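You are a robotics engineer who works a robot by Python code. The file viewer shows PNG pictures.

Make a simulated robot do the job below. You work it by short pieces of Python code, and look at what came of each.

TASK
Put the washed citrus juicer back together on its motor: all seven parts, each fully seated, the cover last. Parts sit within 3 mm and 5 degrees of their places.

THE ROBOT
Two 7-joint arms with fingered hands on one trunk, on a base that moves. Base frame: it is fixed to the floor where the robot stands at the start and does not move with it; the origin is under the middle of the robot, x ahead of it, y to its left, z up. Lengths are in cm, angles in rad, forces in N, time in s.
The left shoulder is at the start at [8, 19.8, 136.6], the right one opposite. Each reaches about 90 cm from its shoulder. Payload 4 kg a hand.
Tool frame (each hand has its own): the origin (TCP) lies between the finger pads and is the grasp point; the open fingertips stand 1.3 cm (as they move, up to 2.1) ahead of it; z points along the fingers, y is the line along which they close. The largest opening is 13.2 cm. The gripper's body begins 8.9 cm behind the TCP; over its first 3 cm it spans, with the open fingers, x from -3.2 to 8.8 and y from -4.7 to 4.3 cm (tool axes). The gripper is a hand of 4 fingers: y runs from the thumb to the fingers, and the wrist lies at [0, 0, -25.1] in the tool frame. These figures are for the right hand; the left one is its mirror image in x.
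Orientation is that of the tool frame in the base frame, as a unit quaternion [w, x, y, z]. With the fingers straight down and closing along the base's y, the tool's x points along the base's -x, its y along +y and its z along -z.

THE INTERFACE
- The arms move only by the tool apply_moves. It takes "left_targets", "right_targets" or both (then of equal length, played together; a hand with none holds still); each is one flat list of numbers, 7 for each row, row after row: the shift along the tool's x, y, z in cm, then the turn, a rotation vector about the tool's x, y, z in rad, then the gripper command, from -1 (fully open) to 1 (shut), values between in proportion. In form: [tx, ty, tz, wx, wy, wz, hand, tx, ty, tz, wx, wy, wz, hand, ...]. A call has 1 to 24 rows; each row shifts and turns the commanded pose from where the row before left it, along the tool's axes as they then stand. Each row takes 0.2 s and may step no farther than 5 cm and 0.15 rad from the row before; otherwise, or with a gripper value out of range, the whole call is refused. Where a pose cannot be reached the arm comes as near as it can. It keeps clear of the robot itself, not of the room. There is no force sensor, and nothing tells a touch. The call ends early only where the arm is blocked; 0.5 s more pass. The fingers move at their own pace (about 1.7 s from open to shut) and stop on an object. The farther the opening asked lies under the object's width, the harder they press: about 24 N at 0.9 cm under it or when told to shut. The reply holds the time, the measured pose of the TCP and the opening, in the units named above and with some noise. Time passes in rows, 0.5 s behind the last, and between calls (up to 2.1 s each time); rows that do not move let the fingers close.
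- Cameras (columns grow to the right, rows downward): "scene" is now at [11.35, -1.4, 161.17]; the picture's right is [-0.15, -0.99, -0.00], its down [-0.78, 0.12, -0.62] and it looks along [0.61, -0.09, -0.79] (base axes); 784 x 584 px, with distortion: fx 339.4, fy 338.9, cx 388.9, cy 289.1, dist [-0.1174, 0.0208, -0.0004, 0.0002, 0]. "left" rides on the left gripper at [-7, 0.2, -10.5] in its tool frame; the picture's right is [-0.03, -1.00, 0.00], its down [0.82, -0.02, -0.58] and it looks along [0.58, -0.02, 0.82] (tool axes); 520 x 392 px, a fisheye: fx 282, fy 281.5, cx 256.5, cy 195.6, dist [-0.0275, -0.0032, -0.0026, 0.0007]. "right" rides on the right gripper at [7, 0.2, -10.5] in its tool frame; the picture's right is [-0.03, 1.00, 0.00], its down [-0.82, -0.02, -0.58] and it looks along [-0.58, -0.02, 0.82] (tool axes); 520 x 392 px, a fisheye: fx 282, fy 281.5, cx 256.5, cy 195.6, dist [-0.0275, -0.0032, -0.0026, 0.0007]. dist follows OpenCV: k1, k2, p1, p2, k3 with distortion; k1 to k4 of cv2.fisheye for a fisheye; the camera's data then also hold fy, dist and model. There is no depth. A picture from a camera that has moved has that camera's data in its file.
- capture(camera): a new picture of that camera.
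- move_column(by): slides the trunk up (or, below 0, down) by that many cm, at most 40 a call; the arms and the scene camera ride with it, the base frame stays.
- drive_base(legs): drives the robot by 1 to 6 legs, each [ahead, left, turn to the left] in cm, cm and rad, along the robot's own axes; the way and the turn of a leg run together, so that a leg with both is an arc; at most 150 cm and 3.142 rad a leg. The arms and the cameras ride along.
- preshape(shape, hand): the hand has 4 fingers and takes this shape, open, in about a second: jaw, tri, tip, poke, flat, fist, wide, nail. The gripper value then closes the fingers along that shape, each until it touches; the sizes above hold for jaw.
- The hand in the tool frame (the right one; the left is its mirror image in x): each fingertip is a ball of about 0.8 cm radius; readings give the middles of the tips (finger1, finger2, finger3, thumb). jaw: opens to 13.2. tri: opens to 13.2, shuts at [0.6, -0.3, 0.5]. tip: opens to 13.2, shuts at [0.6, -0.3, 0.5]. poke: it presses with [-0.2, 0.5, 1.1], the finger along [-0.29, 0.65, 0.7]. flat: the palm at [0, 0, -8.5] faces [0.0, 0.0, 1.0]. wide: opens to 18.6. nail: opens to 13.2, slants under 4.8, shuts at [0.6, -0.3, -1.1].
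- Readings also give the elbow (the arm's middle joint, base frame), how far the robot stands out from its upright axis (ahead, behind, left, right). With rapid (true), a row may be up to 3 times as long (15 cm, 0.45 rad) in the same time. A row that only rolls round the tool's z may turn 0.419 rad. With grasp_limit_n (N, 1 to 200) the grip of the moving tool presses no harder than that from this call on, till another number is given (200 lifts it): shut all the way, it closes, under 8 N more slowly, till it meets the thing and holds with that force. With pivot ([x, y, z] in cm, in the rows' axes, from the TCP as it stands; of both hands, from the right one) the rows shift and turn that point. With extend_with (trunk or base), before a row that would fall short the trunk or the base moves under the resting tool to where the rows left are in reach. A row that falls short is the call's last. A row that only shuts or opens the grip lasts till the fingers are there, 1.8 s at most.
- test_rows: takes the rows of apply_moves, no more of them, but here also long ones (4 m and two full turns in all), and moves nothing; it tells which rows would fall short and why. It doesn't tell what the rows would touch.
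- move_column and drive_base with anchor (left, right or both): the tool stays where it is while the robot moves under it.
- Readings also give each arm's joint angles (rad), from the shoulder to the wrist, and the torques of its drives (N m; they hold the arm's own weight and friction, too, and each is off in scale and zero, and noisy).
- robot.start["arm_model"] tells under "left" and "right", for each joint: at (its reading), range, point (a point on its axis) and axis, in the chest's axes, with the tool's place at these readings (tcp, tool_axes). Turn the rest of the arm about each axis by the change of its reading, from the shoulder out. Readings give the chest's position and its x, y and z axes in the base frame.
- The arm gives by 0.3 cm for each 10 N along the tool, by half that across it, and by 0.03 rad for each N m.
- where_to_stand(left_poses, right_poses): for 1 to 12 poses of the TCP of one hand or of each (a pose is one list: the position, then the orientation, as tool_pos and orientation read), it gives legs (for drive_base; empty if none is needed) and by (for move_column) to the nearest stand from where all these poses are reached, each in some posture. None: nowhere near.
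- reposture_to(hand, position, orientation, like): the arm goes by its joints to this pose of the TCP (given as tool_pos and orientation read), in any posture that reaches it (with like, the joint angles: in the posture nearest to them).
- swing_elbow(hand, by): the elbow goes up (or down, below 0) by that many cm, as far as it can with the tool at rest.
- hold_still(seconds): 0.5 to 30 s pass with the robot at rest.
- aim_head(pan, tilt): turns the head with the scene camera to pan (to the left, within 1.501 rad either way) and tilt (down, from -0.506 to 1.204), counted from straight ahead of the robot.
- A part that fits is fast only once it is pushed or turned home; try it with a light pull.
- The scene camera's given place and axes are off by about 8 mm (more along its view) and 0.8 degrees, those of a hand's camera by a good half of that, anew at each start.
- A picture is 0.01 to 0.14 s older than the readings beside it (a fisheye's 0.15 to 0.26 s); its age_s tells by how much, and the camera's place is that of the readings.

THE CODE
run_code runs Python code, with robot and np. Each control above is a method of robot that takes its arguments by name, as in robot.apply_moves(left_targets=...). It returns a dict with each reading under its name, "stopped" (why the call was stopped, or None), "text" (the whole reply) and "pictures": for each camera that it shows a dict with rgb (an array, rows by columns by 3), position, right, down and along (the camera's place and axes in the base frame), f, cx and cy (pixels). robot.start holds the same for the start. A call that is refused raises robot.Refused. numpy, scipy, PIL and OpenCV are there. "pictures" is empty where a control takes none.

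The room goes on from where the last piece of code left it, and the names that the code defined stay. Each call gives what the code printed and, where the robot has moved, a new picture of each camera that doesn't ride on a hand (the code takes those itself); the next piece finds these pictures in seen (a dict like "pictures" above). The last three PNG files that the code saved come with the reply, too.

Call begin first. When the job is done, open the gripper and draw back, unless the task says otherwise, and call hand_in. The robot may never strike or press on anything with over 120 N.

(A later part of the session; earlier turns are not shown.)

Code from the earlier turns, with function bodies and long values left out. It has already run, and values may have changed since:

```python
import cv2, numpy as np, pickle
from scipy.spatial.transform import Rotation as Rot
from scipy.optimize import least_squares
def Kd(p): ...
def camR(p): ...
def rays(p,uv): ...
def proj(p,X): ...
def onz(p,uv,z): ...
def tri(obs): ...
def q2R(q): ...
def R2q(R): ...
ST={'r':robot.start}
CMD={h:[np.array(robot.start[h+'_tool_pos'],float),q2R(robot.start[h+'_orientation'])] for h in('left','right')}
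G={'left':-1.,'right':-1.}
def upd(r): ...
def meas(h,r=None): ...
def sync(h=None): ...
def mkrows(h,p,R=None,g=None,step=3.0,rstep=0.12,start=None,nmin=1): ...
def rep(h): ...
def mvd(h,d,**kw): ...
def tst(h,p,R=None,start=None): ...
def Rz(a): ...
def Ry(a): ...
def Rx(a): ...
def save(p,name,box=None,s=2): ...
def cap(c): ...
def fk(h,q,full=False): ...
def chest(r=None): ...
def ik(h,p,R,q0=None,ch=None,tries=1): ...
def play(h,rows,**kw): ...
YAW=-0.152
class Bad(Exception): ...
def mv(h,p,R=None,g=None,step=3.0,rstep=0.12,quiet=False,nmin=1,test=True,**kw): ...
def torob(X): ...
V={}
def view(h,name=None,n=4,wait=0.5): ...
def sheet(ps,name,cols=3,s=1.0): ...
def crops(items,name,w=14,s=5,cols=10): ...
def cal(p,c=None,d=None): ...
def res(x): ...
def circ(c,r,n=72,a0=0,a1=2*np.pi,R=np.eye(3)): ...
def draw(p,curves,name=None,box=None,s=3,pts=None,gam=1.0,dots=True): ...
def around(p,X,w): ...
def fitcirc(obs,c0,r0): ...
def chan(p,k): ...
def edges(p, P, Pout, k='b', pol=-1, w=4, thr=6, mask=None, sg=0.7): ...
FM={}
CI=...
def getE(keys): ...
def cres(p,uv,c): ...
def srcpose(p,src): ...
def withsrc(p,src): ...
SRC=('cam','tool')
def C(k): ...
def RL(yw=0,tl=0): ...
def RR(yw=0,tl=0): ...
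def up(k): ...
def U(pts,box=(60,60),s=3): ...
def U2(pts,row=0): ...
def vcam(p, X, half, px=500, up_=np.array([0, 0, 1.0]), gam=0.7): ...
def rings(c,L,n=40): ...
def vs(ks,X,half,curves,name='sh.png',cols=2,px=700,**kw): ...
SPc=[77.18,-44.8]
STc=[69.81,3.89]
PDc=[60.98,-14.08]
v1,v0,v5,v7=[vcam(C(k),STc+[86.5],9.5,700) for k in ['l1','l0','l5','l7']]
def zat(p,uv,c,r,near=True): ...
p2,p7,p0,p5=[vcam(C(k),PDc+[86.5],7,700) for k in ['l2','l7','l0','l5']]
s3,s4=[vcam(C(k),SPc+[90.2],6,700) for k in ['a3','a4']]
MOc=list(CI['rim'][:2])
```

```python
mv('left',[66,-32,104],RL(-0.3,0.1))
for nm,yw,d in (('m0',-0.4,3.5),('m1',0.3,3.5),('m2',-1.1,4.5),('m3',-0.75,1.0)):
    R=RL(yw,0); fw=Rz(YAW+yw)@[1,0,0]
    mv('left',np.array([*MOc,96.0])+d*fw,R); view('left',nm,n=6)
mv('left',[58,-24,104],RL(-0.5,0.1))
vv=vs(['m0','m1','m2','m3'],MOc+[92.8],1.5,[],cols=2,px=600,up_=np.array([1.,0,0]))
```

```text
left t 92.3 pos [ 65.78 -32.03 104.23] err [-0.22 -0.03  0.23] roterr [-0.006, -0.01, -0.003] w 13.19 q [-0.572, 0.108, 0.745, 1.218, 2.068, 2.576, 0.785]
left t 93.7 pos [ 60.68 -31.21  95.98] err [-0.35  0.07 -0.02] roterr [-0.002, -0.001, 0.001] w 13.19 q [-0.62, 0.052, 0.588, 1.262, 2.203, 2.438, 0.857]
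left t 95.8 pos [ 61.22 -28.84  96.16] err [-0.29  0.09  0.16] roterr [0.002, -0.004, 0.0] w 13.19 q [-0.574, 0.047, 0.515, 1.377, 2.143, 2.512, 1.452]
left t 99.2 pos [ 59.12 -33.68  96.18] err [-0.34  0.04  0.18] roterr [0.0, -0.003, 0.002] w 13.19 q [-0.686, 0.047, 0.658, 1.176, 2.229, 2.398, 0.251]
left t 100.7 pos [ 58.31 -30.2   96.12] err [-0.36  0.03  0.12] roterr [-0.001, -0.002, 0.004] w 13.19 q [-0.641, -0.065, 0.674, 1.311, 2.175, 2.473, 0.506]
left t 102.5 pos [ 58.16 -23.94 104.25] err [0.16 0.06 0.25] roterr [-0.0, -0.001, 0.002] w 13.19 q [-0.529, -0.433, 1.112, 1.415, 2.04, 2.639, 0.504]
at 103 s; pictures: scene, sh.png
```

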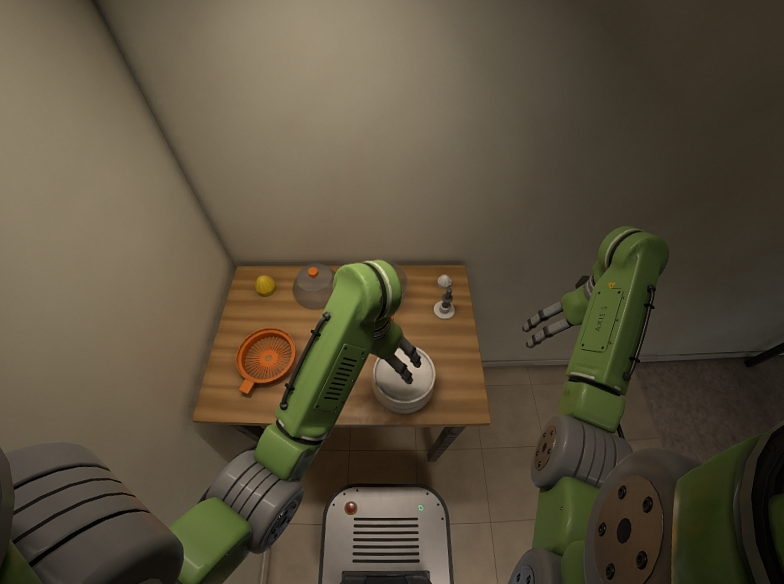

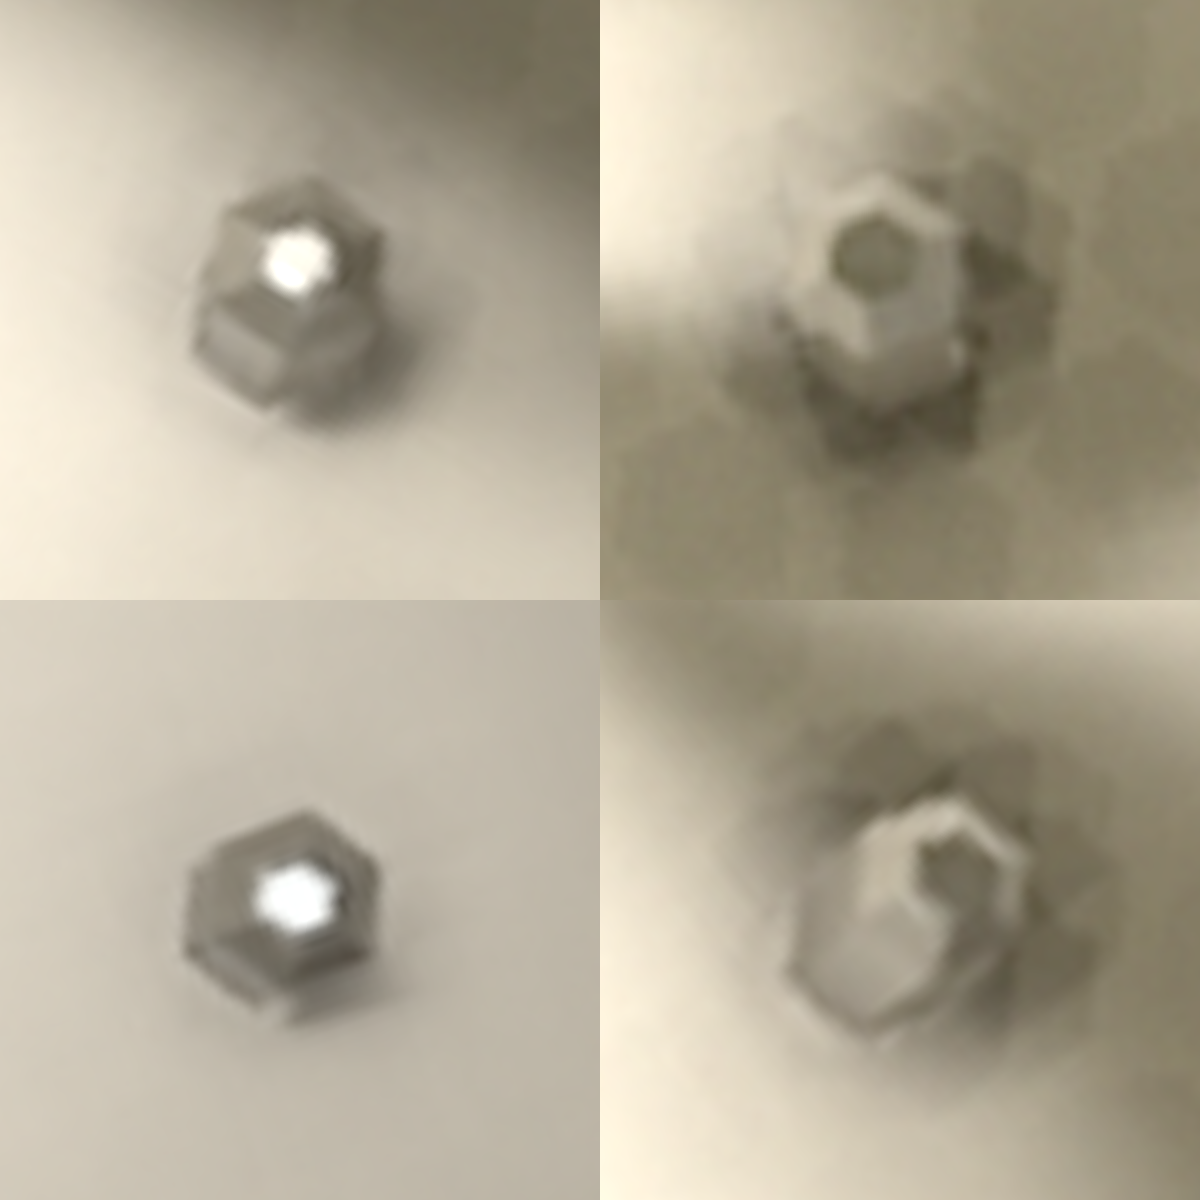

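```python
def hexang(P):
    P=np.array(P)[:,:2];c=P.mean(0);z=(P[:,0]-c[0])+1j*(P[:,1]-c[1]); return c,np.degrees(np.angle(np.sum((z/abs(z))**6))/6),abs(z).mean()
print(hexang(onz(vv[0],[(307,176),(383,232),(373,320),(288,360),(208,303),(222,215)],93.1)))
print(hexang(onz(vv[1],[(278,172),(356,228),(350,315),(268,355),(188,295),(200,210)],93.1)))
print(hexang(onz(vv[2],[(305,209),(378,268),(370,350),(288,388),(212,332),(222,245)],93.1)))
print(hexang(onz(vv[3],[(352,192),(428,255),(415,340),(335,375),(255,315),(268,225)],93.1)))
print(tri([(vv[0],(299,261)),(vv[1],(274,259)),(vv[2],(296,298)),(vv[3],(357,275))]))
print('floor',tri([(vv[0],(268,408)),(vv[2],(265,406)),(vv[3],(267,436))]),tri([(vv[0],(192,345)),(vv[2],(184,348)),(vv[3],(184,370))]))
for k in ('m0','m1','m2','m3'):
    p=C(k);c=CI['rim'];e=edges(p,circ(c[:3],c[3]),circ(c[:3],c[3]+.1),'b',-1,6,6,FM['left'])
    s=least_squares(lambda x:cres(p,e,np.r_[c[:2]+x[:2],c[2:]]),[0,0],loss='soft_l1',f_scale=.3);print(len(e),s.x)
# view the right hand
mv('right',[62,-60,101],RR(np.pi/2,0))
mv('left',[62,-36,104],RL(-1.45,0.5))
ims=[]
for sh,g in (('jaw',-1),('jaw',0.8),('tri',0.7),('tip',0.7),('wide',-1),('wide',-0.6)):
    if ST['r']['right_shape']!=sh: upd(robot.preshape(shape=sh,hand='right')); G['right']=-1
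    r=play('right',[[0,0,0,0,0,0,g]]); print(sh,g,r['right_gripper_width'],r['right_fingertips'])
    p=view('left',n=2); v=vcam(C(p),meas('right')[0]+[0,0,4],12,500); ims.append(v)
sheet(ims,'sh.png',3)
```

```text
(array([ 58.14, -29.4 ]), np.float64(-5.50343973016066), np.float64(0.4627810756505432))
(array([ 58.17, -29.33]), np.float64(-5.735240542930162), np.float64(0.454856564017917))
(array([ 58.03, -29.39]), np.float64(-6.244014051791102), np.float64(0.4424091839866538))
(array([ 58.06, -29.58]), np.float64(-5.8664066011697775), np.float64(0.47297297342548994))
(array([ 57.96, -29.35,  93.89]), [9.3, 8.6, 13.5, 20.2])
floor (array([ 57.5 , -29.35,  92.43]), [11.3, 6.9, 17.9]) (array([ 57.82, -28.94,  92.38]), [12.7, 5.9, 14.8])
32 [0.04 0.06]
40 [0.03 0.09]
35 [-0.07  0.13]
57 [-0.07 -0.05]
right t 105.7 pos [ 61.84 -60.06 101.09] err [-0.16 -0.06  0.09] roterr [0.0, 0.003, -0.001] w 13.18 q [0.333, -0.222, 1.381, 0.62, 2.346, 2.229, -1.129]
left t 108.0 pos [ 61.8  -36.05 104.25] err [-0.2  -0.05  0.25] roterr [0.001, -0.001, -0.002] w 13.19 q [-0.464, -0.113, 0.798, 1.372, 2.801, 2.168, -0.033]
jaw -1 13.18 [[1.78, 7.38, 0.48], [-1.77, 7.48, 0.48], [-1.72, -7.38, 0.56], [1.85, -7.34, 0.51]]
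jaw 0.8 1.24 [[1.8, 1.1, 0.44], [-1.77, 1.11, 0.53], [-1.8, -1.05, 0.46], [1.8, -1.38, 0.54]]
tri 0.7 2.11 [[1.78, 1.61, 0.5], [-1.85, 1.68, 0.48], [-1.78, -1.67, 0.45], [1.84, -1.95, 0.43]]
tip 0.7 1.98 [[1.76, 1.83, 0.48], [-1.82, 1.78, 0.54], [-1.77, -1.82, 0.5], [1.75, -1.74, 0.52]]
wide -1 18.59 [[1.88, 10.12, -1.17], [-1.89, 10.2, -1.26], [-1.78, -10.25, -1.16], [1.78, -10.09, -1.36]]
wide -0.6 14.22 [[1.74, 8.13, 0.08], [-1.78, 8.0, 0.14], [-1.79, -8.21, 0.03], [1.79, -8.19, 0.11]]
at 124 s; pictures: scene, sh.png
```

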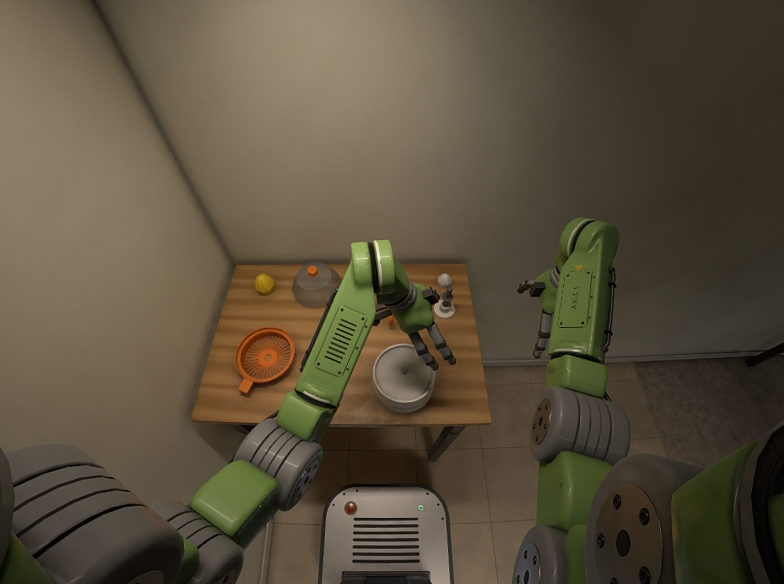

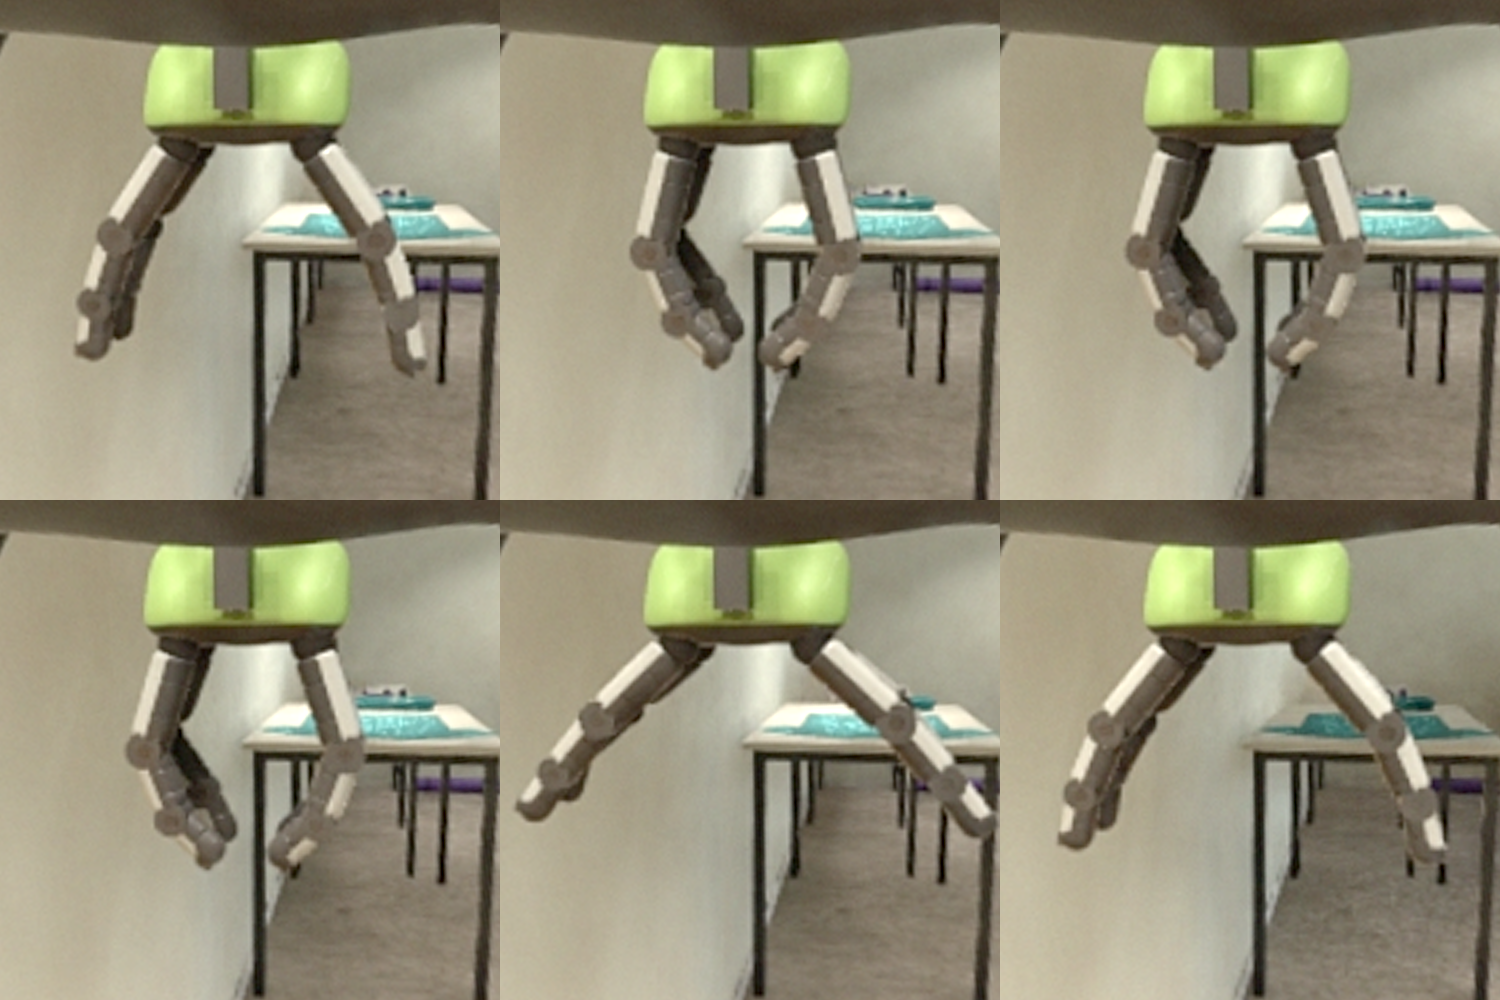

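```python
upd(robot.preshape(shape='jaw',hand='right')); G['right']=-1
JGc=[84.08,-28.03]
vv=vs(['a0','a1','a2','l7'],JGc+[89],9.5,rings(JGc,[(92.97,7.24),(85.5,6.0),(90.63,1.31),(85.15,6.3)],60))
vv2=vs(['m3','l4','l7','m0'],MOc+[92.3],8,rings(MOc,[(92.7,7.12),(92.7,6.65),(92.0,6.45)],60),name='sh2.png')
```

```text
at 125 s; pictures: scene, sh.png, sh2.png
```

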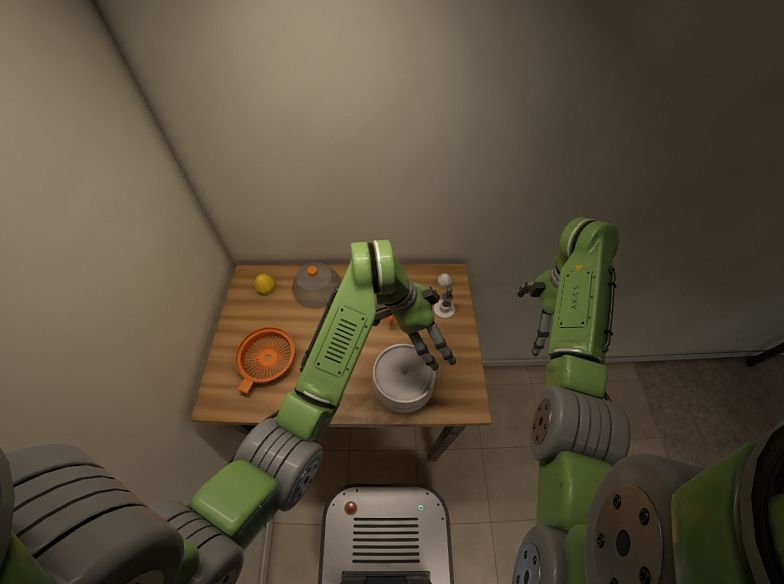

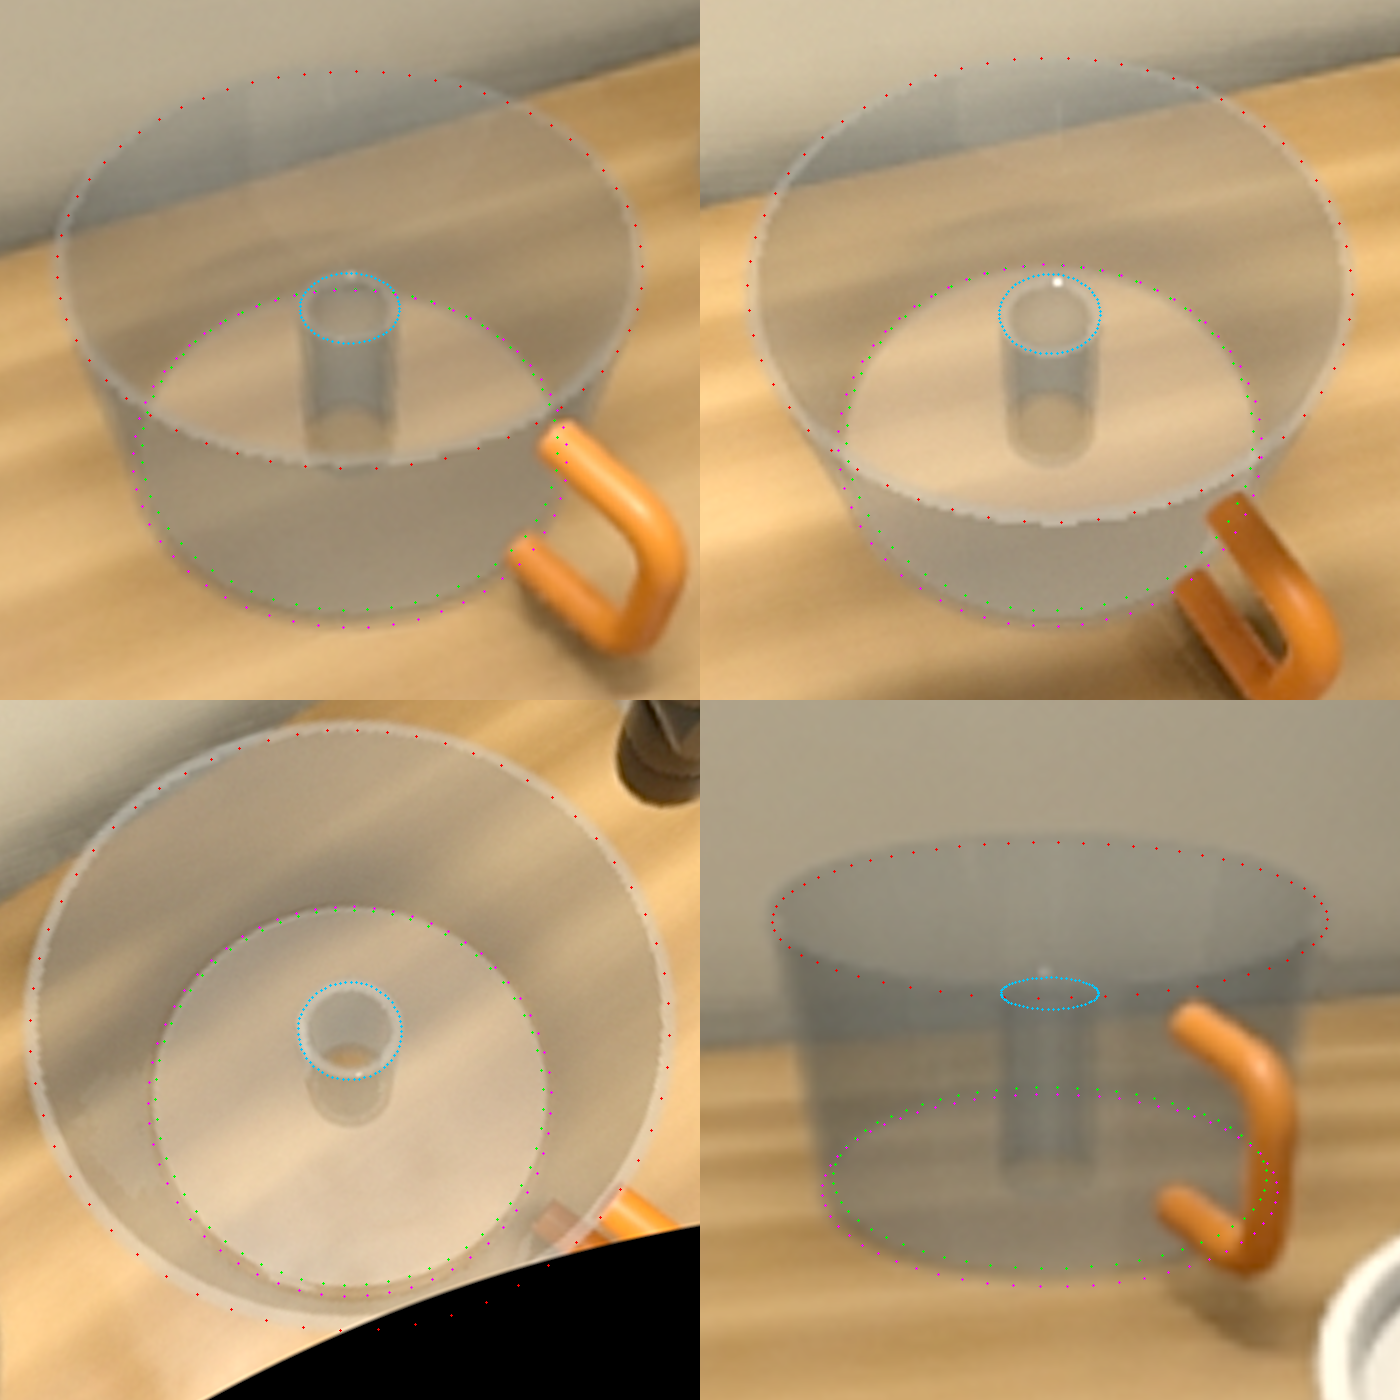

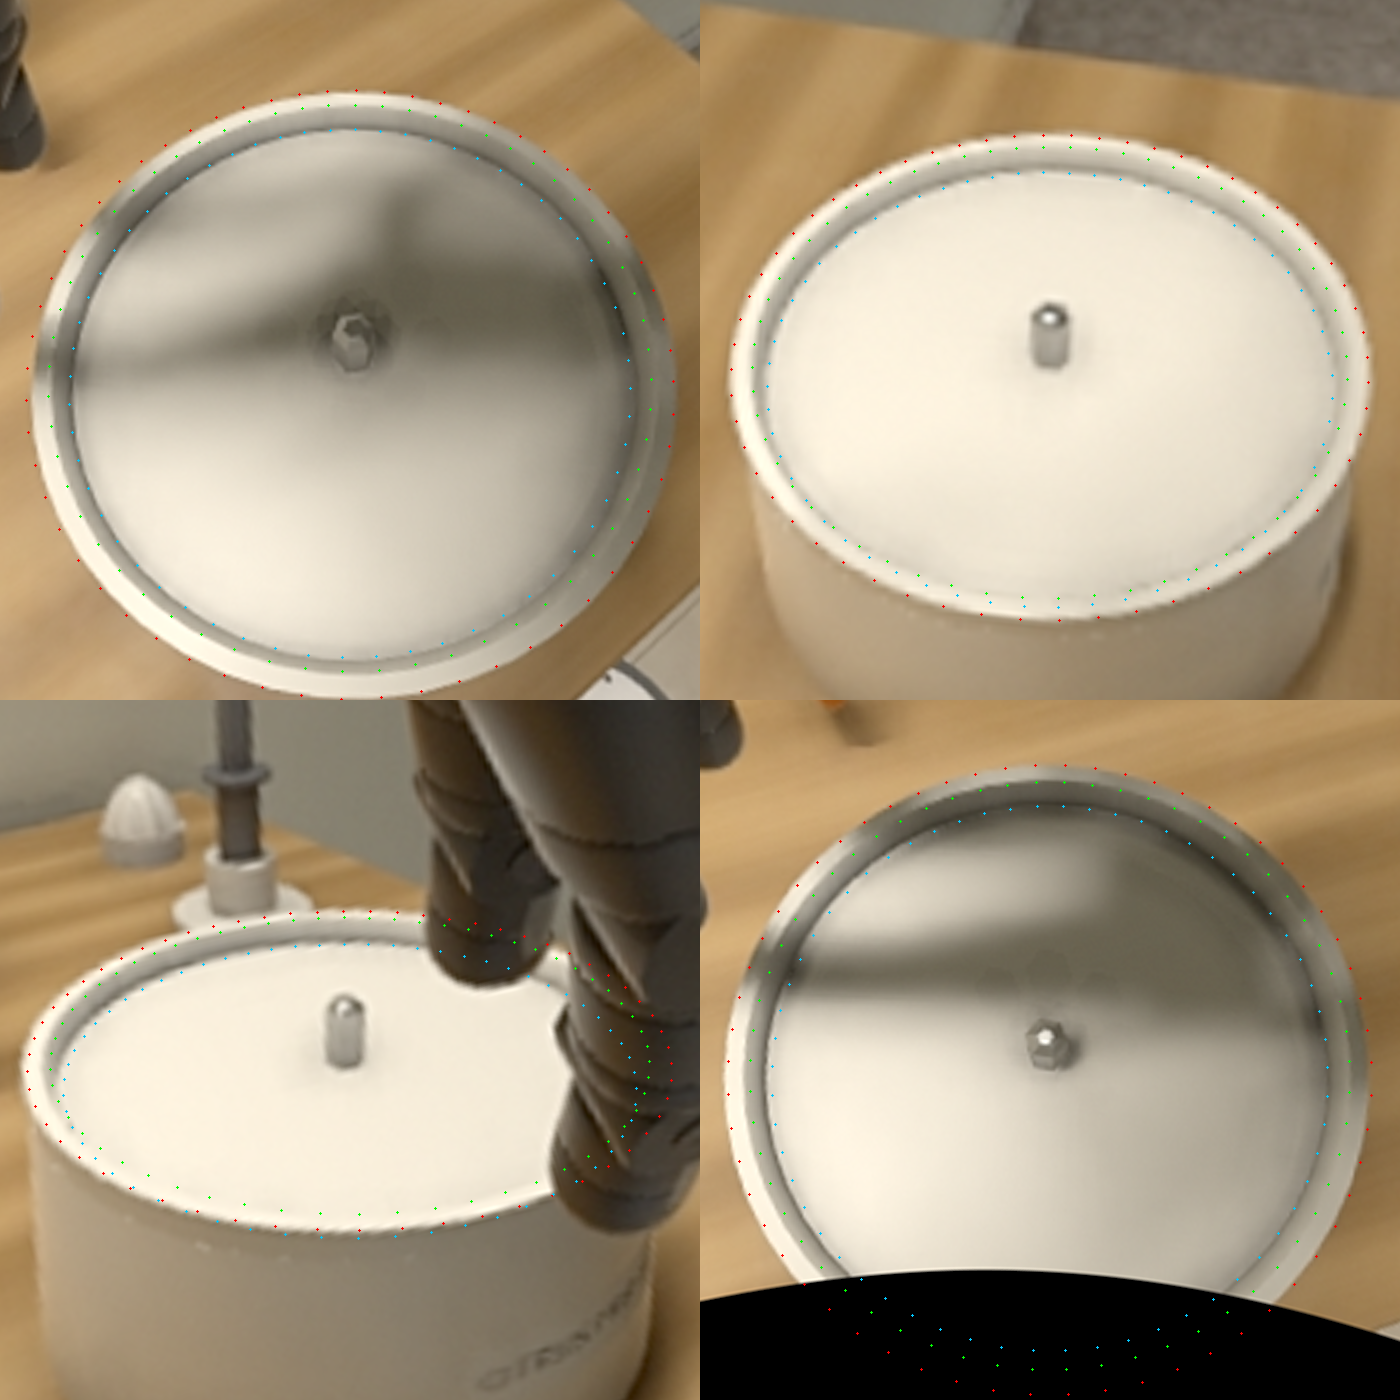

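```python
mv('left',[62,-8,104],RL(-0.8,0.5))
mv('right',[62,-55,104],RR(0,0))
r=upd(robot.drive_base(legs=[[5,0,0]])); sync(); print(r['robot x, y, heading'])
mv('left',[70,-8,100],RL(-0.85,0.55))
def gw(w,shape='jaw'): return float(np.clip(1-2*w/(13.2 if shape!='wide' else 18.6),-1,1))
mv('right',[72,-40,104],RR(0,0),g=gw(3.4))
mv('right',JGc+[98],RR(0,0))
print(tst('right',JGc+[89.8]))
pr=view('right','j0');pl=view('left','j0l')
def tipsW(h,r=None):
    r=r or ST['r'];P,R=meas(h,r);return P+np.array(r[h+'_fingertips'])@R.T
def balls(p,T,rad=0.8):
    out=[]
    for t in T:
        a=t-p['position'];a/=np.linalg.norm(a);u=np.cross(a,[0.3,0.2,1]);u/=np.linalg.norm(u);out.append(circ(t,rad,24,R=np.array([u,np.cross(a,u),a]).T))
    return np.vstack(out)
JUG=[(93.15,7.25),(85.15,6.25),(90.65,1.31)]
p=C('j0');im1=draw(p,rings(JGc,JUG,60)+[balls(p,tipsW('right'))],s=2,gam=.7)
p=C('j0l');im2=draw(p,rings(JGc,JUG,60)+[balls(p,tipsW('right'))],s=2,gam=.7)
sheet([np.rot90(im1,2).copy(),np.rot90(im2,2).copy()],'sh.png',1)
```

```text
left t 127.9 pos [ 61.77  -8.08 104.18] err [-0.23 -0.08  0.18] roterr [-0.005, -0.004, 0.004] w 13.19 q [0.241, -0.644, 0.874, 1.873, 2.766, 2.264, -0.113]
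right t 131.2 pos [ 61.6  -55.06 103.95] err [-0.4  -0.06 -0.05] roterr [0.004, -0.004, -0.004] w 13.16 q [0.232, -0.258, 1.271, 0.96, 2.091, 2.588, 0.288]
[23.1, -19.42, -0.157]
left t 133.6 pos [ 69.72  -7.87 100.18] err [-0.28  0.13  0.18] roterr [0.002, -0.004, -0.003] w 13.19 q [0.311, -0.482, 0.73, 1.808, 2.861, 2.227, -0.206]
right t 136.1 pos [ 71.53 -40.1  104.15] err [-0.47 -0.1   0.15] roterr [0.004, -0.002, -0.002] w 3.47 q [-0.155, -0.159, 1.255, 0.904, 2.04, 2.648, 0.623]
right t 138.0 pos [ 83.47 -27.8   98.29] err [-0.61  0.23  0.29] roterr [-0.002, -0.004, -0.002] w 3.51 q [-0.375, 0.6, 0.452, 0.684, 2.391, 2.152, 1.196]
every row is in reach
right fingertips at the last pose, as now bent (base frame): [[82.3, -25.2, 89.5], [85.9, -25.8, 89.5], [85.1, -30.7, 89.5], [81.5, -30.2, 89.5]]
at 139 s; pictures: scene, sh.png
```

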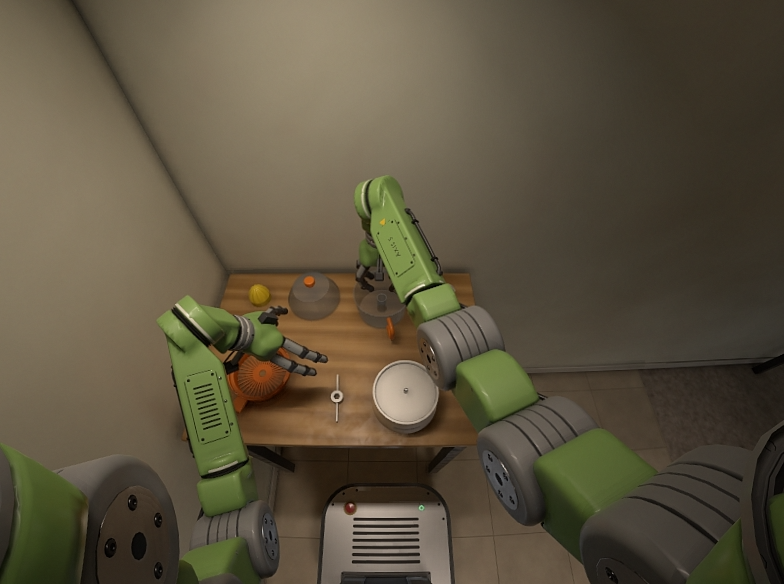

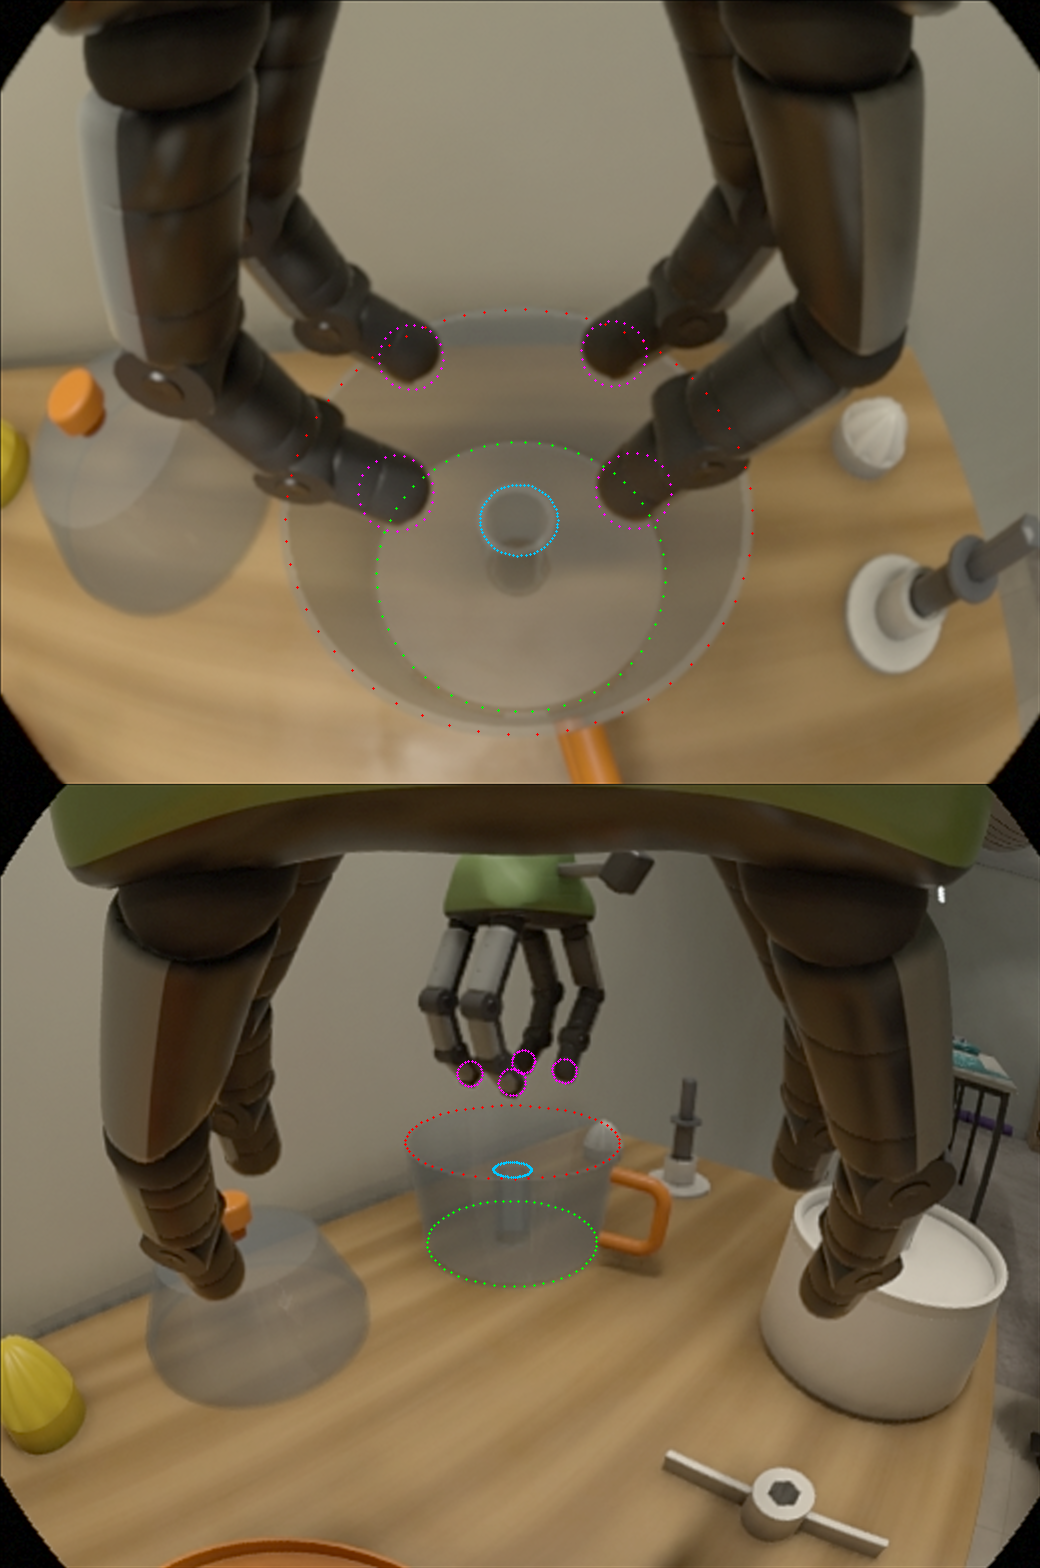

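```python
def est(h):
    p=cap(h); p['h']=h; p['tool']=meas(h); return srcpose(p,SRC)
def goto(h,p,R=None,tol=0.06,rtol=0.004,it=3,g=None,step=3.0,rstep=0.12,quiet=False,**kw):
    p=np.array(p,float); R=CMD[h][1] if R is None else R
    for i in range(it+1):
        P,Q=est(h); e=np.linalg.norm(P-p); er=np.linalg.norm(Rot.from_matrix(Q.T@R).as_rotvec())
        if i==it or (e<tol and er<rtol and (g is None or i>0)): break
        CMD[h]=[P,Q]; mv(h,p,R,g=g,step=step,rstep=rstep,quiet=True,**kw)
    CMD[h]=[p,R]
    if not quiet: print(h,'goto',i,'pos',P,'err',P-p,'rot',np.round(Rot.from_matrix(Q@R.T).as_rotvec(),3).tolist(),'w',ST['r'][h+'_gripper_width'],'q',ST['r'][h+'_joint angles'])
    return P,Q
def grip(h,g,n=1,**kw):
    g0=G[h]; r=play(h,[[0,0,0,0,0,0,g0+(g-g0)*(i+1)/n] for i in range(n)],**kw); print(h,'w',r[h+'_gripper_width'],r[h+'_fingertips']); return r
def both(name,curves=[],s=2,gam=.7,tips=None,order=('right','left')):
    ims=[]
    for i,h in enumerate(order):
        view(h,name+h[0],wait=0.5 if i==0 else 0); p=C(name+h[0])
        ims.append(np.rot90(draw(p,list(curves)+([balls(p,tipsW(tips))] if tips else []),s=s,gam=gam),2).copy())
    sheet(ims,'sh.png',1)
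goto('right',JGc+[94],RR(0,0),it=2)
goto('right',JGc+[89.8],RR(0,0),step=1.5)
grip('right',gw(1.4),2)
grip('right',1.0,1,grasp_limit_n=12)
both('j1',rings(JGc,JUG,60),tips='right'); rep('right')
```

```text
right goto 2 pos [ 84.03 -28.14  94.01] err [-0.05 -0.11  0.01] rot [0.006, -0.002, -0.002] w 3.51 q [-0.367, 0.668, 0.305, 0.646, 2.498, 1.974, 1.288]
right goto 3 pos [ 84.02 -28.09  89.8 ] err [-0.06 -0.06  0.  ] rot [0.002, -0.004, -0.001] w 3.51 q [-0.37, 0.742, 0.166, 0.583, 2.583, 1.792, 1.381]
right w 1.14 [[1.8, 0.63, 0.28], [-1.8, 0.66, 0.16], [-1.8, -0.75, 0.33], [1.96, -0.86, 0.32]]
right w 0.64 [[1.78, 0.17, 0.19], [-1.75, 0.39, 0.22], [-1.87, -0.52, 0.16], [1.86, -0.42, 0.2]]
right t 145.6 pos [ 83.97 -28.09  89.78] err [-0.11 -0.06 -0.02] roterr [0.002, -0.004, -0.002] w 0.34 q [-0.37, 0.744, 0.166, 0.583, 2.583, 1.792, 1.381]
at 146 s; pictures: scene, sh.png
```

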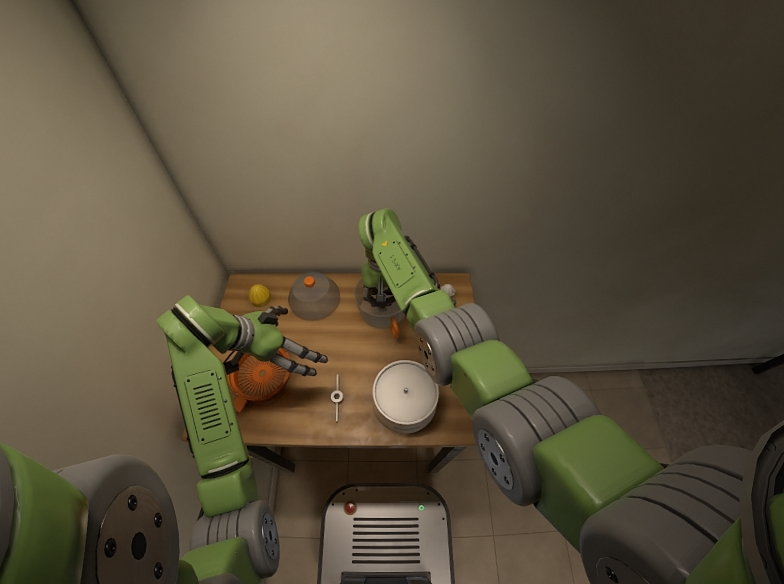

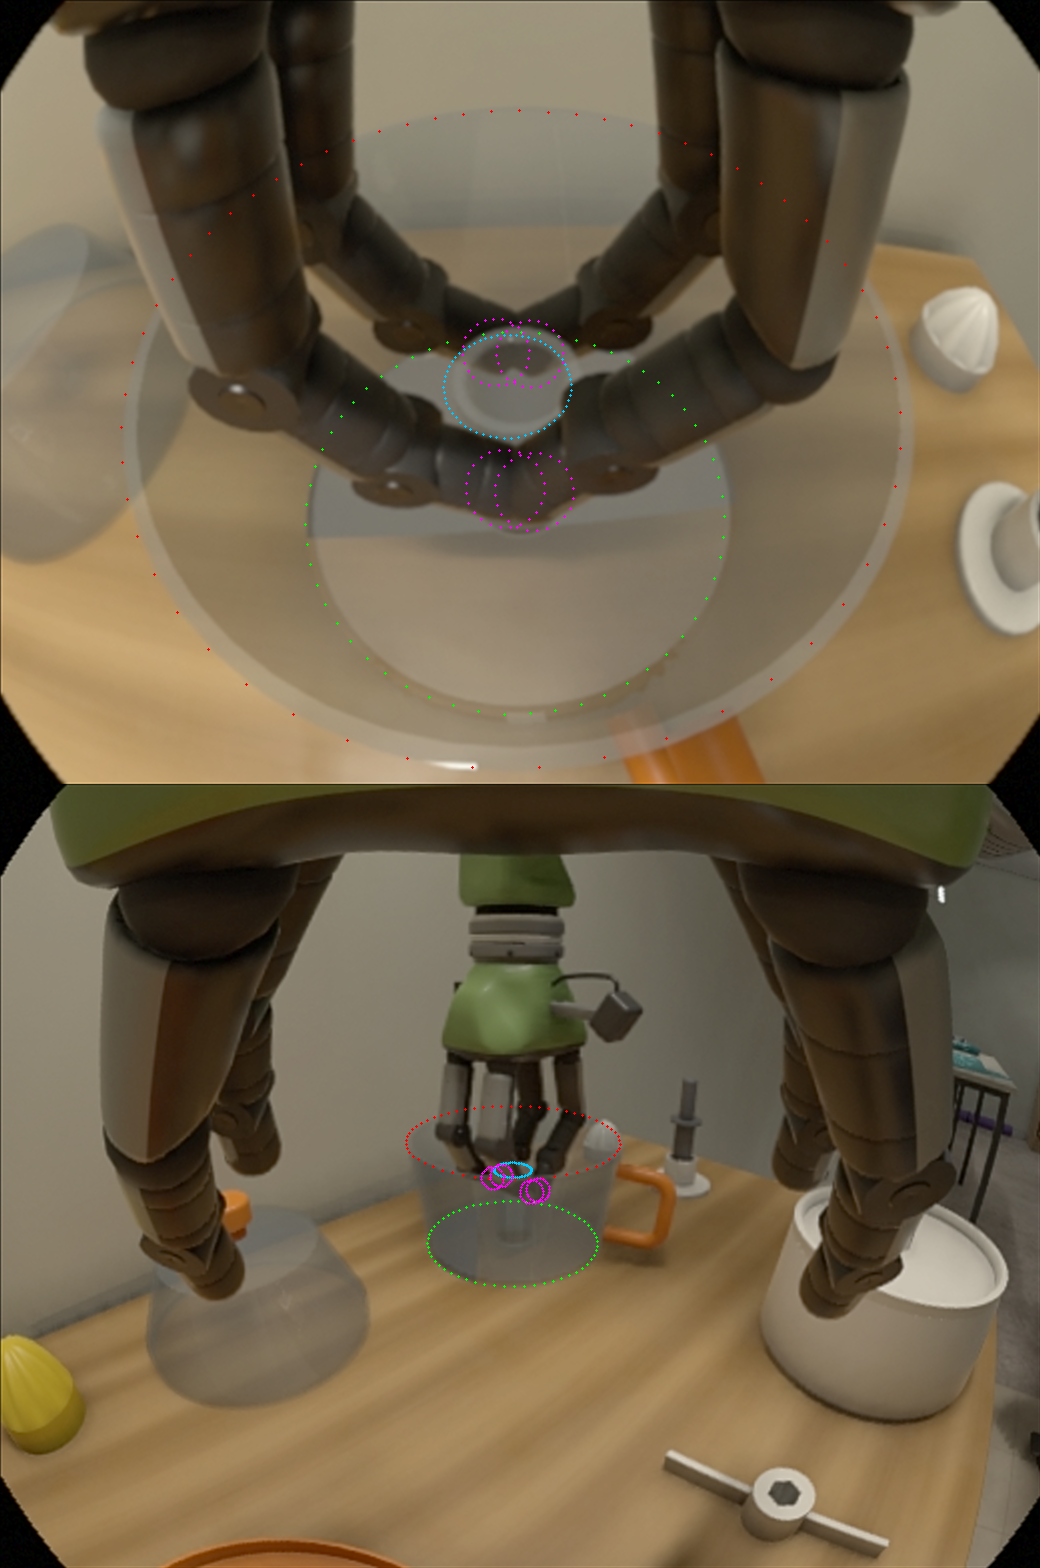

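```python
mvd('right',[0,0,2],step=0.7)
upd(robot.hold_still(seconds=2)); print(ST['r']['right_gripper_width'],ST['r']['right_fingertips'])
both('j2',rings(JGc,[(z+2.2,r) for z,r in JUG],60),tips='right'); rep('right')
```

```text
right t 146.7 pos [ 84.   -27.98  91.68] err [-0.08  0.05 -0.12] roterr [0.002, -0.004, -0.002] w 0.09 q [-0.37, 0.698, 0.234, 0.625, 2.539, 1.885, 1.337]
0.03 [[1.78, 0.1, 0.3], [-1.87, 0.22, 0.23], [-1.76, -0.33, 0.45], [1.98, -0.41, 0.32]]
right t 149.2 pos [ 84.01 -27.97  91.68] err [-0.07  0.06 -0.12] roterr [0.002, -0.004, -0.002] w 0.03 q [-0.37, 0.7, 0.234, 0.625, 2.539, 1.883, 1.337]
at 149 s; pictures: scene, sh.png
```

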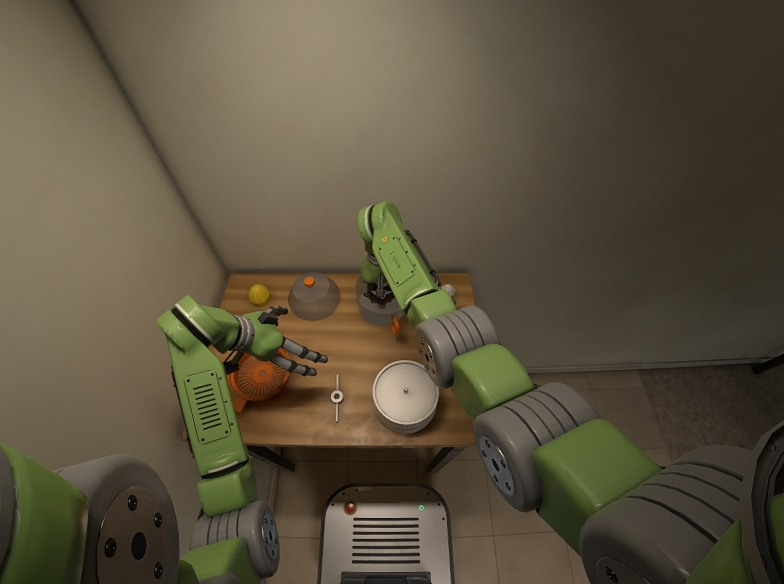

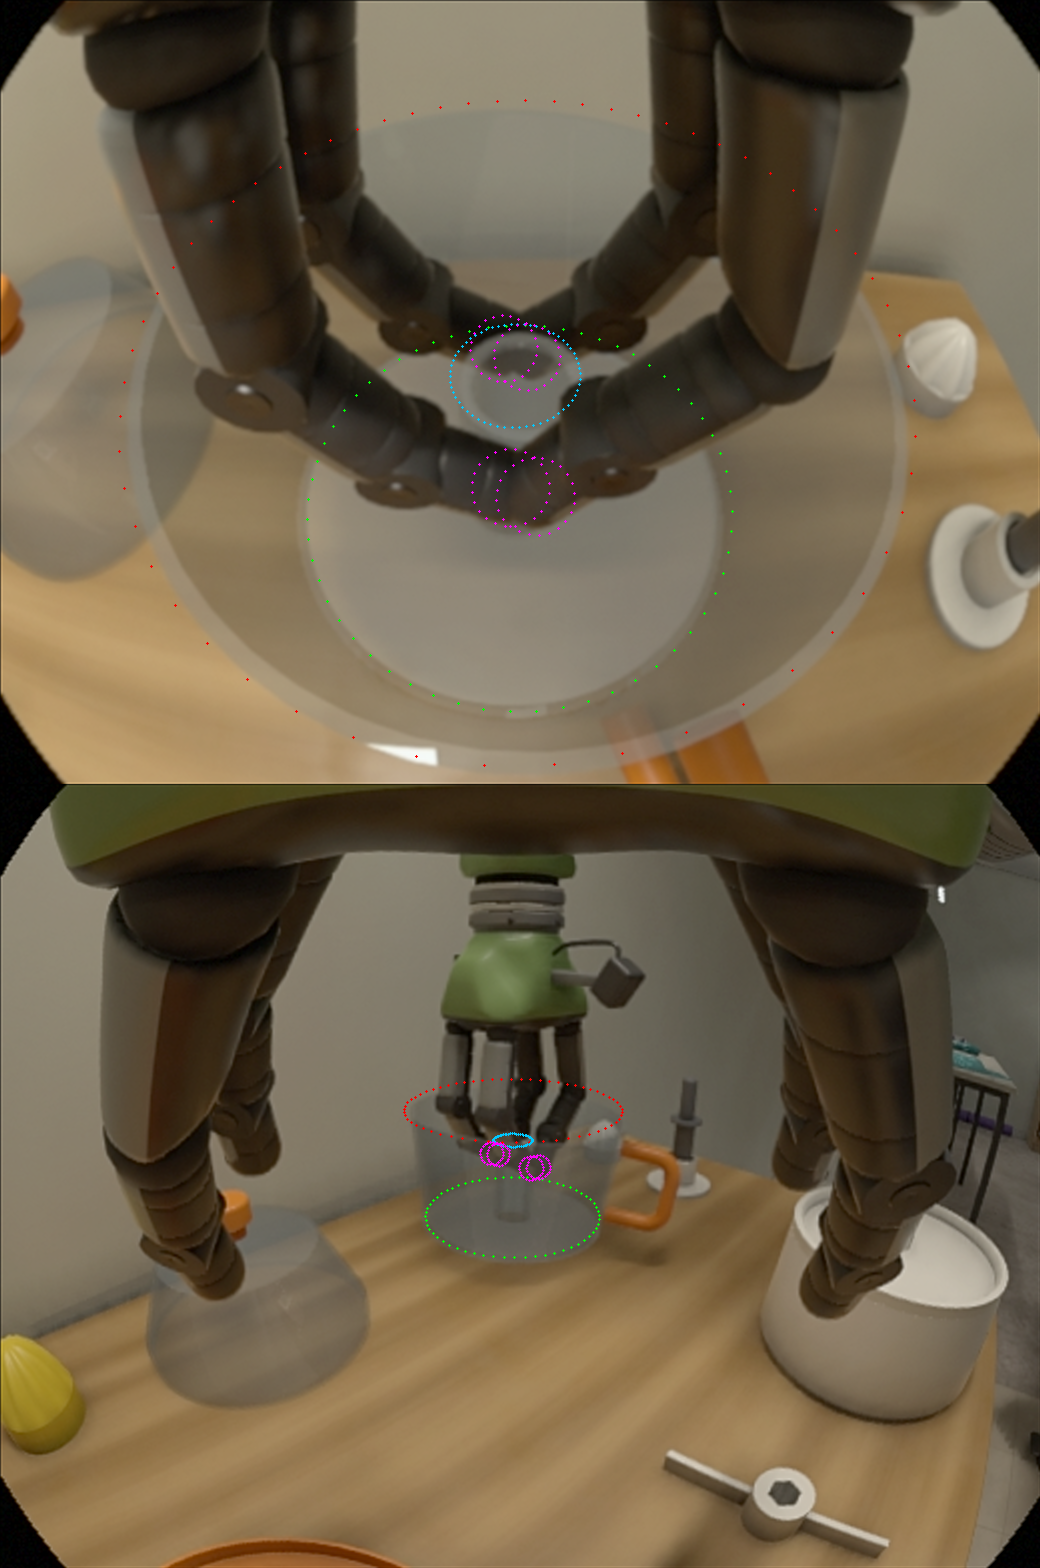

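```python
upd(robot.hold_still(seconds=5)); view('right','j3r'); view('left','j3l',wait=0)
a=cv2.cvtColor(V['j2r']['rgb'],cv2.COLOR_RGB2GRAY).astype(np.float32);b=cv2.cvtColor(V['j3r']['rgb'],cv2.COLOR_RGB2GRAY).astype(np.float32)
print(np.abs(a-b).mean(),np.percentile(np.abs(a-b),99.9))
def cres3(p,uv,c,ax,r):
    # pixel residuals to a circle with centre c, axis ax
    ax=ax/np.linalg.norm(ax); v=rays(p,uv); o=p['position']; P=o+v*(((c-o)@ax)/(v@ax))[:,None]
    d=P-c; d/=np.linalg.norm(d,axis=1)[:,None]
    u1=np.cross(ax,[1,0.1,0.01]);u1/=np.linalg.norm(u1);u2=np.cross(ax,u1)
    a=np.arctan2(d@u2,d@u1)
    def pt(a): return proj(p,c+r*(np.cos(a)[:,None]*u1+np.sin(a)[:,None]*u2))
    for _ in range(2):
        u=pt(a);t=(pt(a+1e-3)-u)/1e-3; a=a+np.clip(((uv-u)*t).sum(1)/(t*t).sum(1),-.2,.2)
    u=pt(a);t=pt(a+1e-3)-u;t/=np.linalg.norm(t,axis=1)[:,None]
    return (uv-u)[:,0]*t[:,1]-(uv-u)[:,1]*t[:,0]
def axR(ax):
    ax=np.array(ax,float)/np.linalg.norm(ax); v=np.cross([0,0,1],ax); s=np.linalg.norm(v)
    return np.eye(3) if s<1e-9 else Rot.from_rotvec(v/s*np.arctan2(s,ax[2])).as_matrix()
def rings3(b,ax,L,n=60):
    R=axR(ax); return [circ(np.array(b)+R[:,2]*z,r,n,R=R) for z,r in L]
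def fitbody(obs,b0,ax0=(0,0,1),prior=0.0):
    # obs: (pic, uv, height, radius)
    def f(x):
        ax=np.array([x[3],x[4],1.]);ax/=np.linalg.norm(ax)
        return np.r_[np.concatenate([cres3(p,np.array(uv,float).reshape(-1,2),x[:3]+ax*z,ax,r) for p,uv,z,r in obs]),prior*x[3:5]]
    s=least_squares(f,[*b0,ax0[0],ax0[1]],loss='soft_l1',x_scale=[1,1,1,.1,.1]); x=s.x
    ax=np.array([x[3],x[4],1.]); return x[:3],ax/np.linalg.norm(ax),float(np.median(np.abs(s.fun)))
JL=[(8.0,7.25),(0,6.25),(5.5,1.31)]
b=np.array([84.0,-28.0,87.05])
vl=vcam(C('j3l'),b+[0,0,4],10,900); 
sheet([draw(vl,rings3(b,[0,0,1],JL),s=1)],'sh2.png',1)
save(np.rot90(draw(C('j3r'),rings3(b,[0,0,1],JL),s=3,gam=.7),2).copy(),'sh.png',s=1)
```

```text
1.0357388 26.0
at 155 s; pictures: scene, sh2.png, sh.png
```

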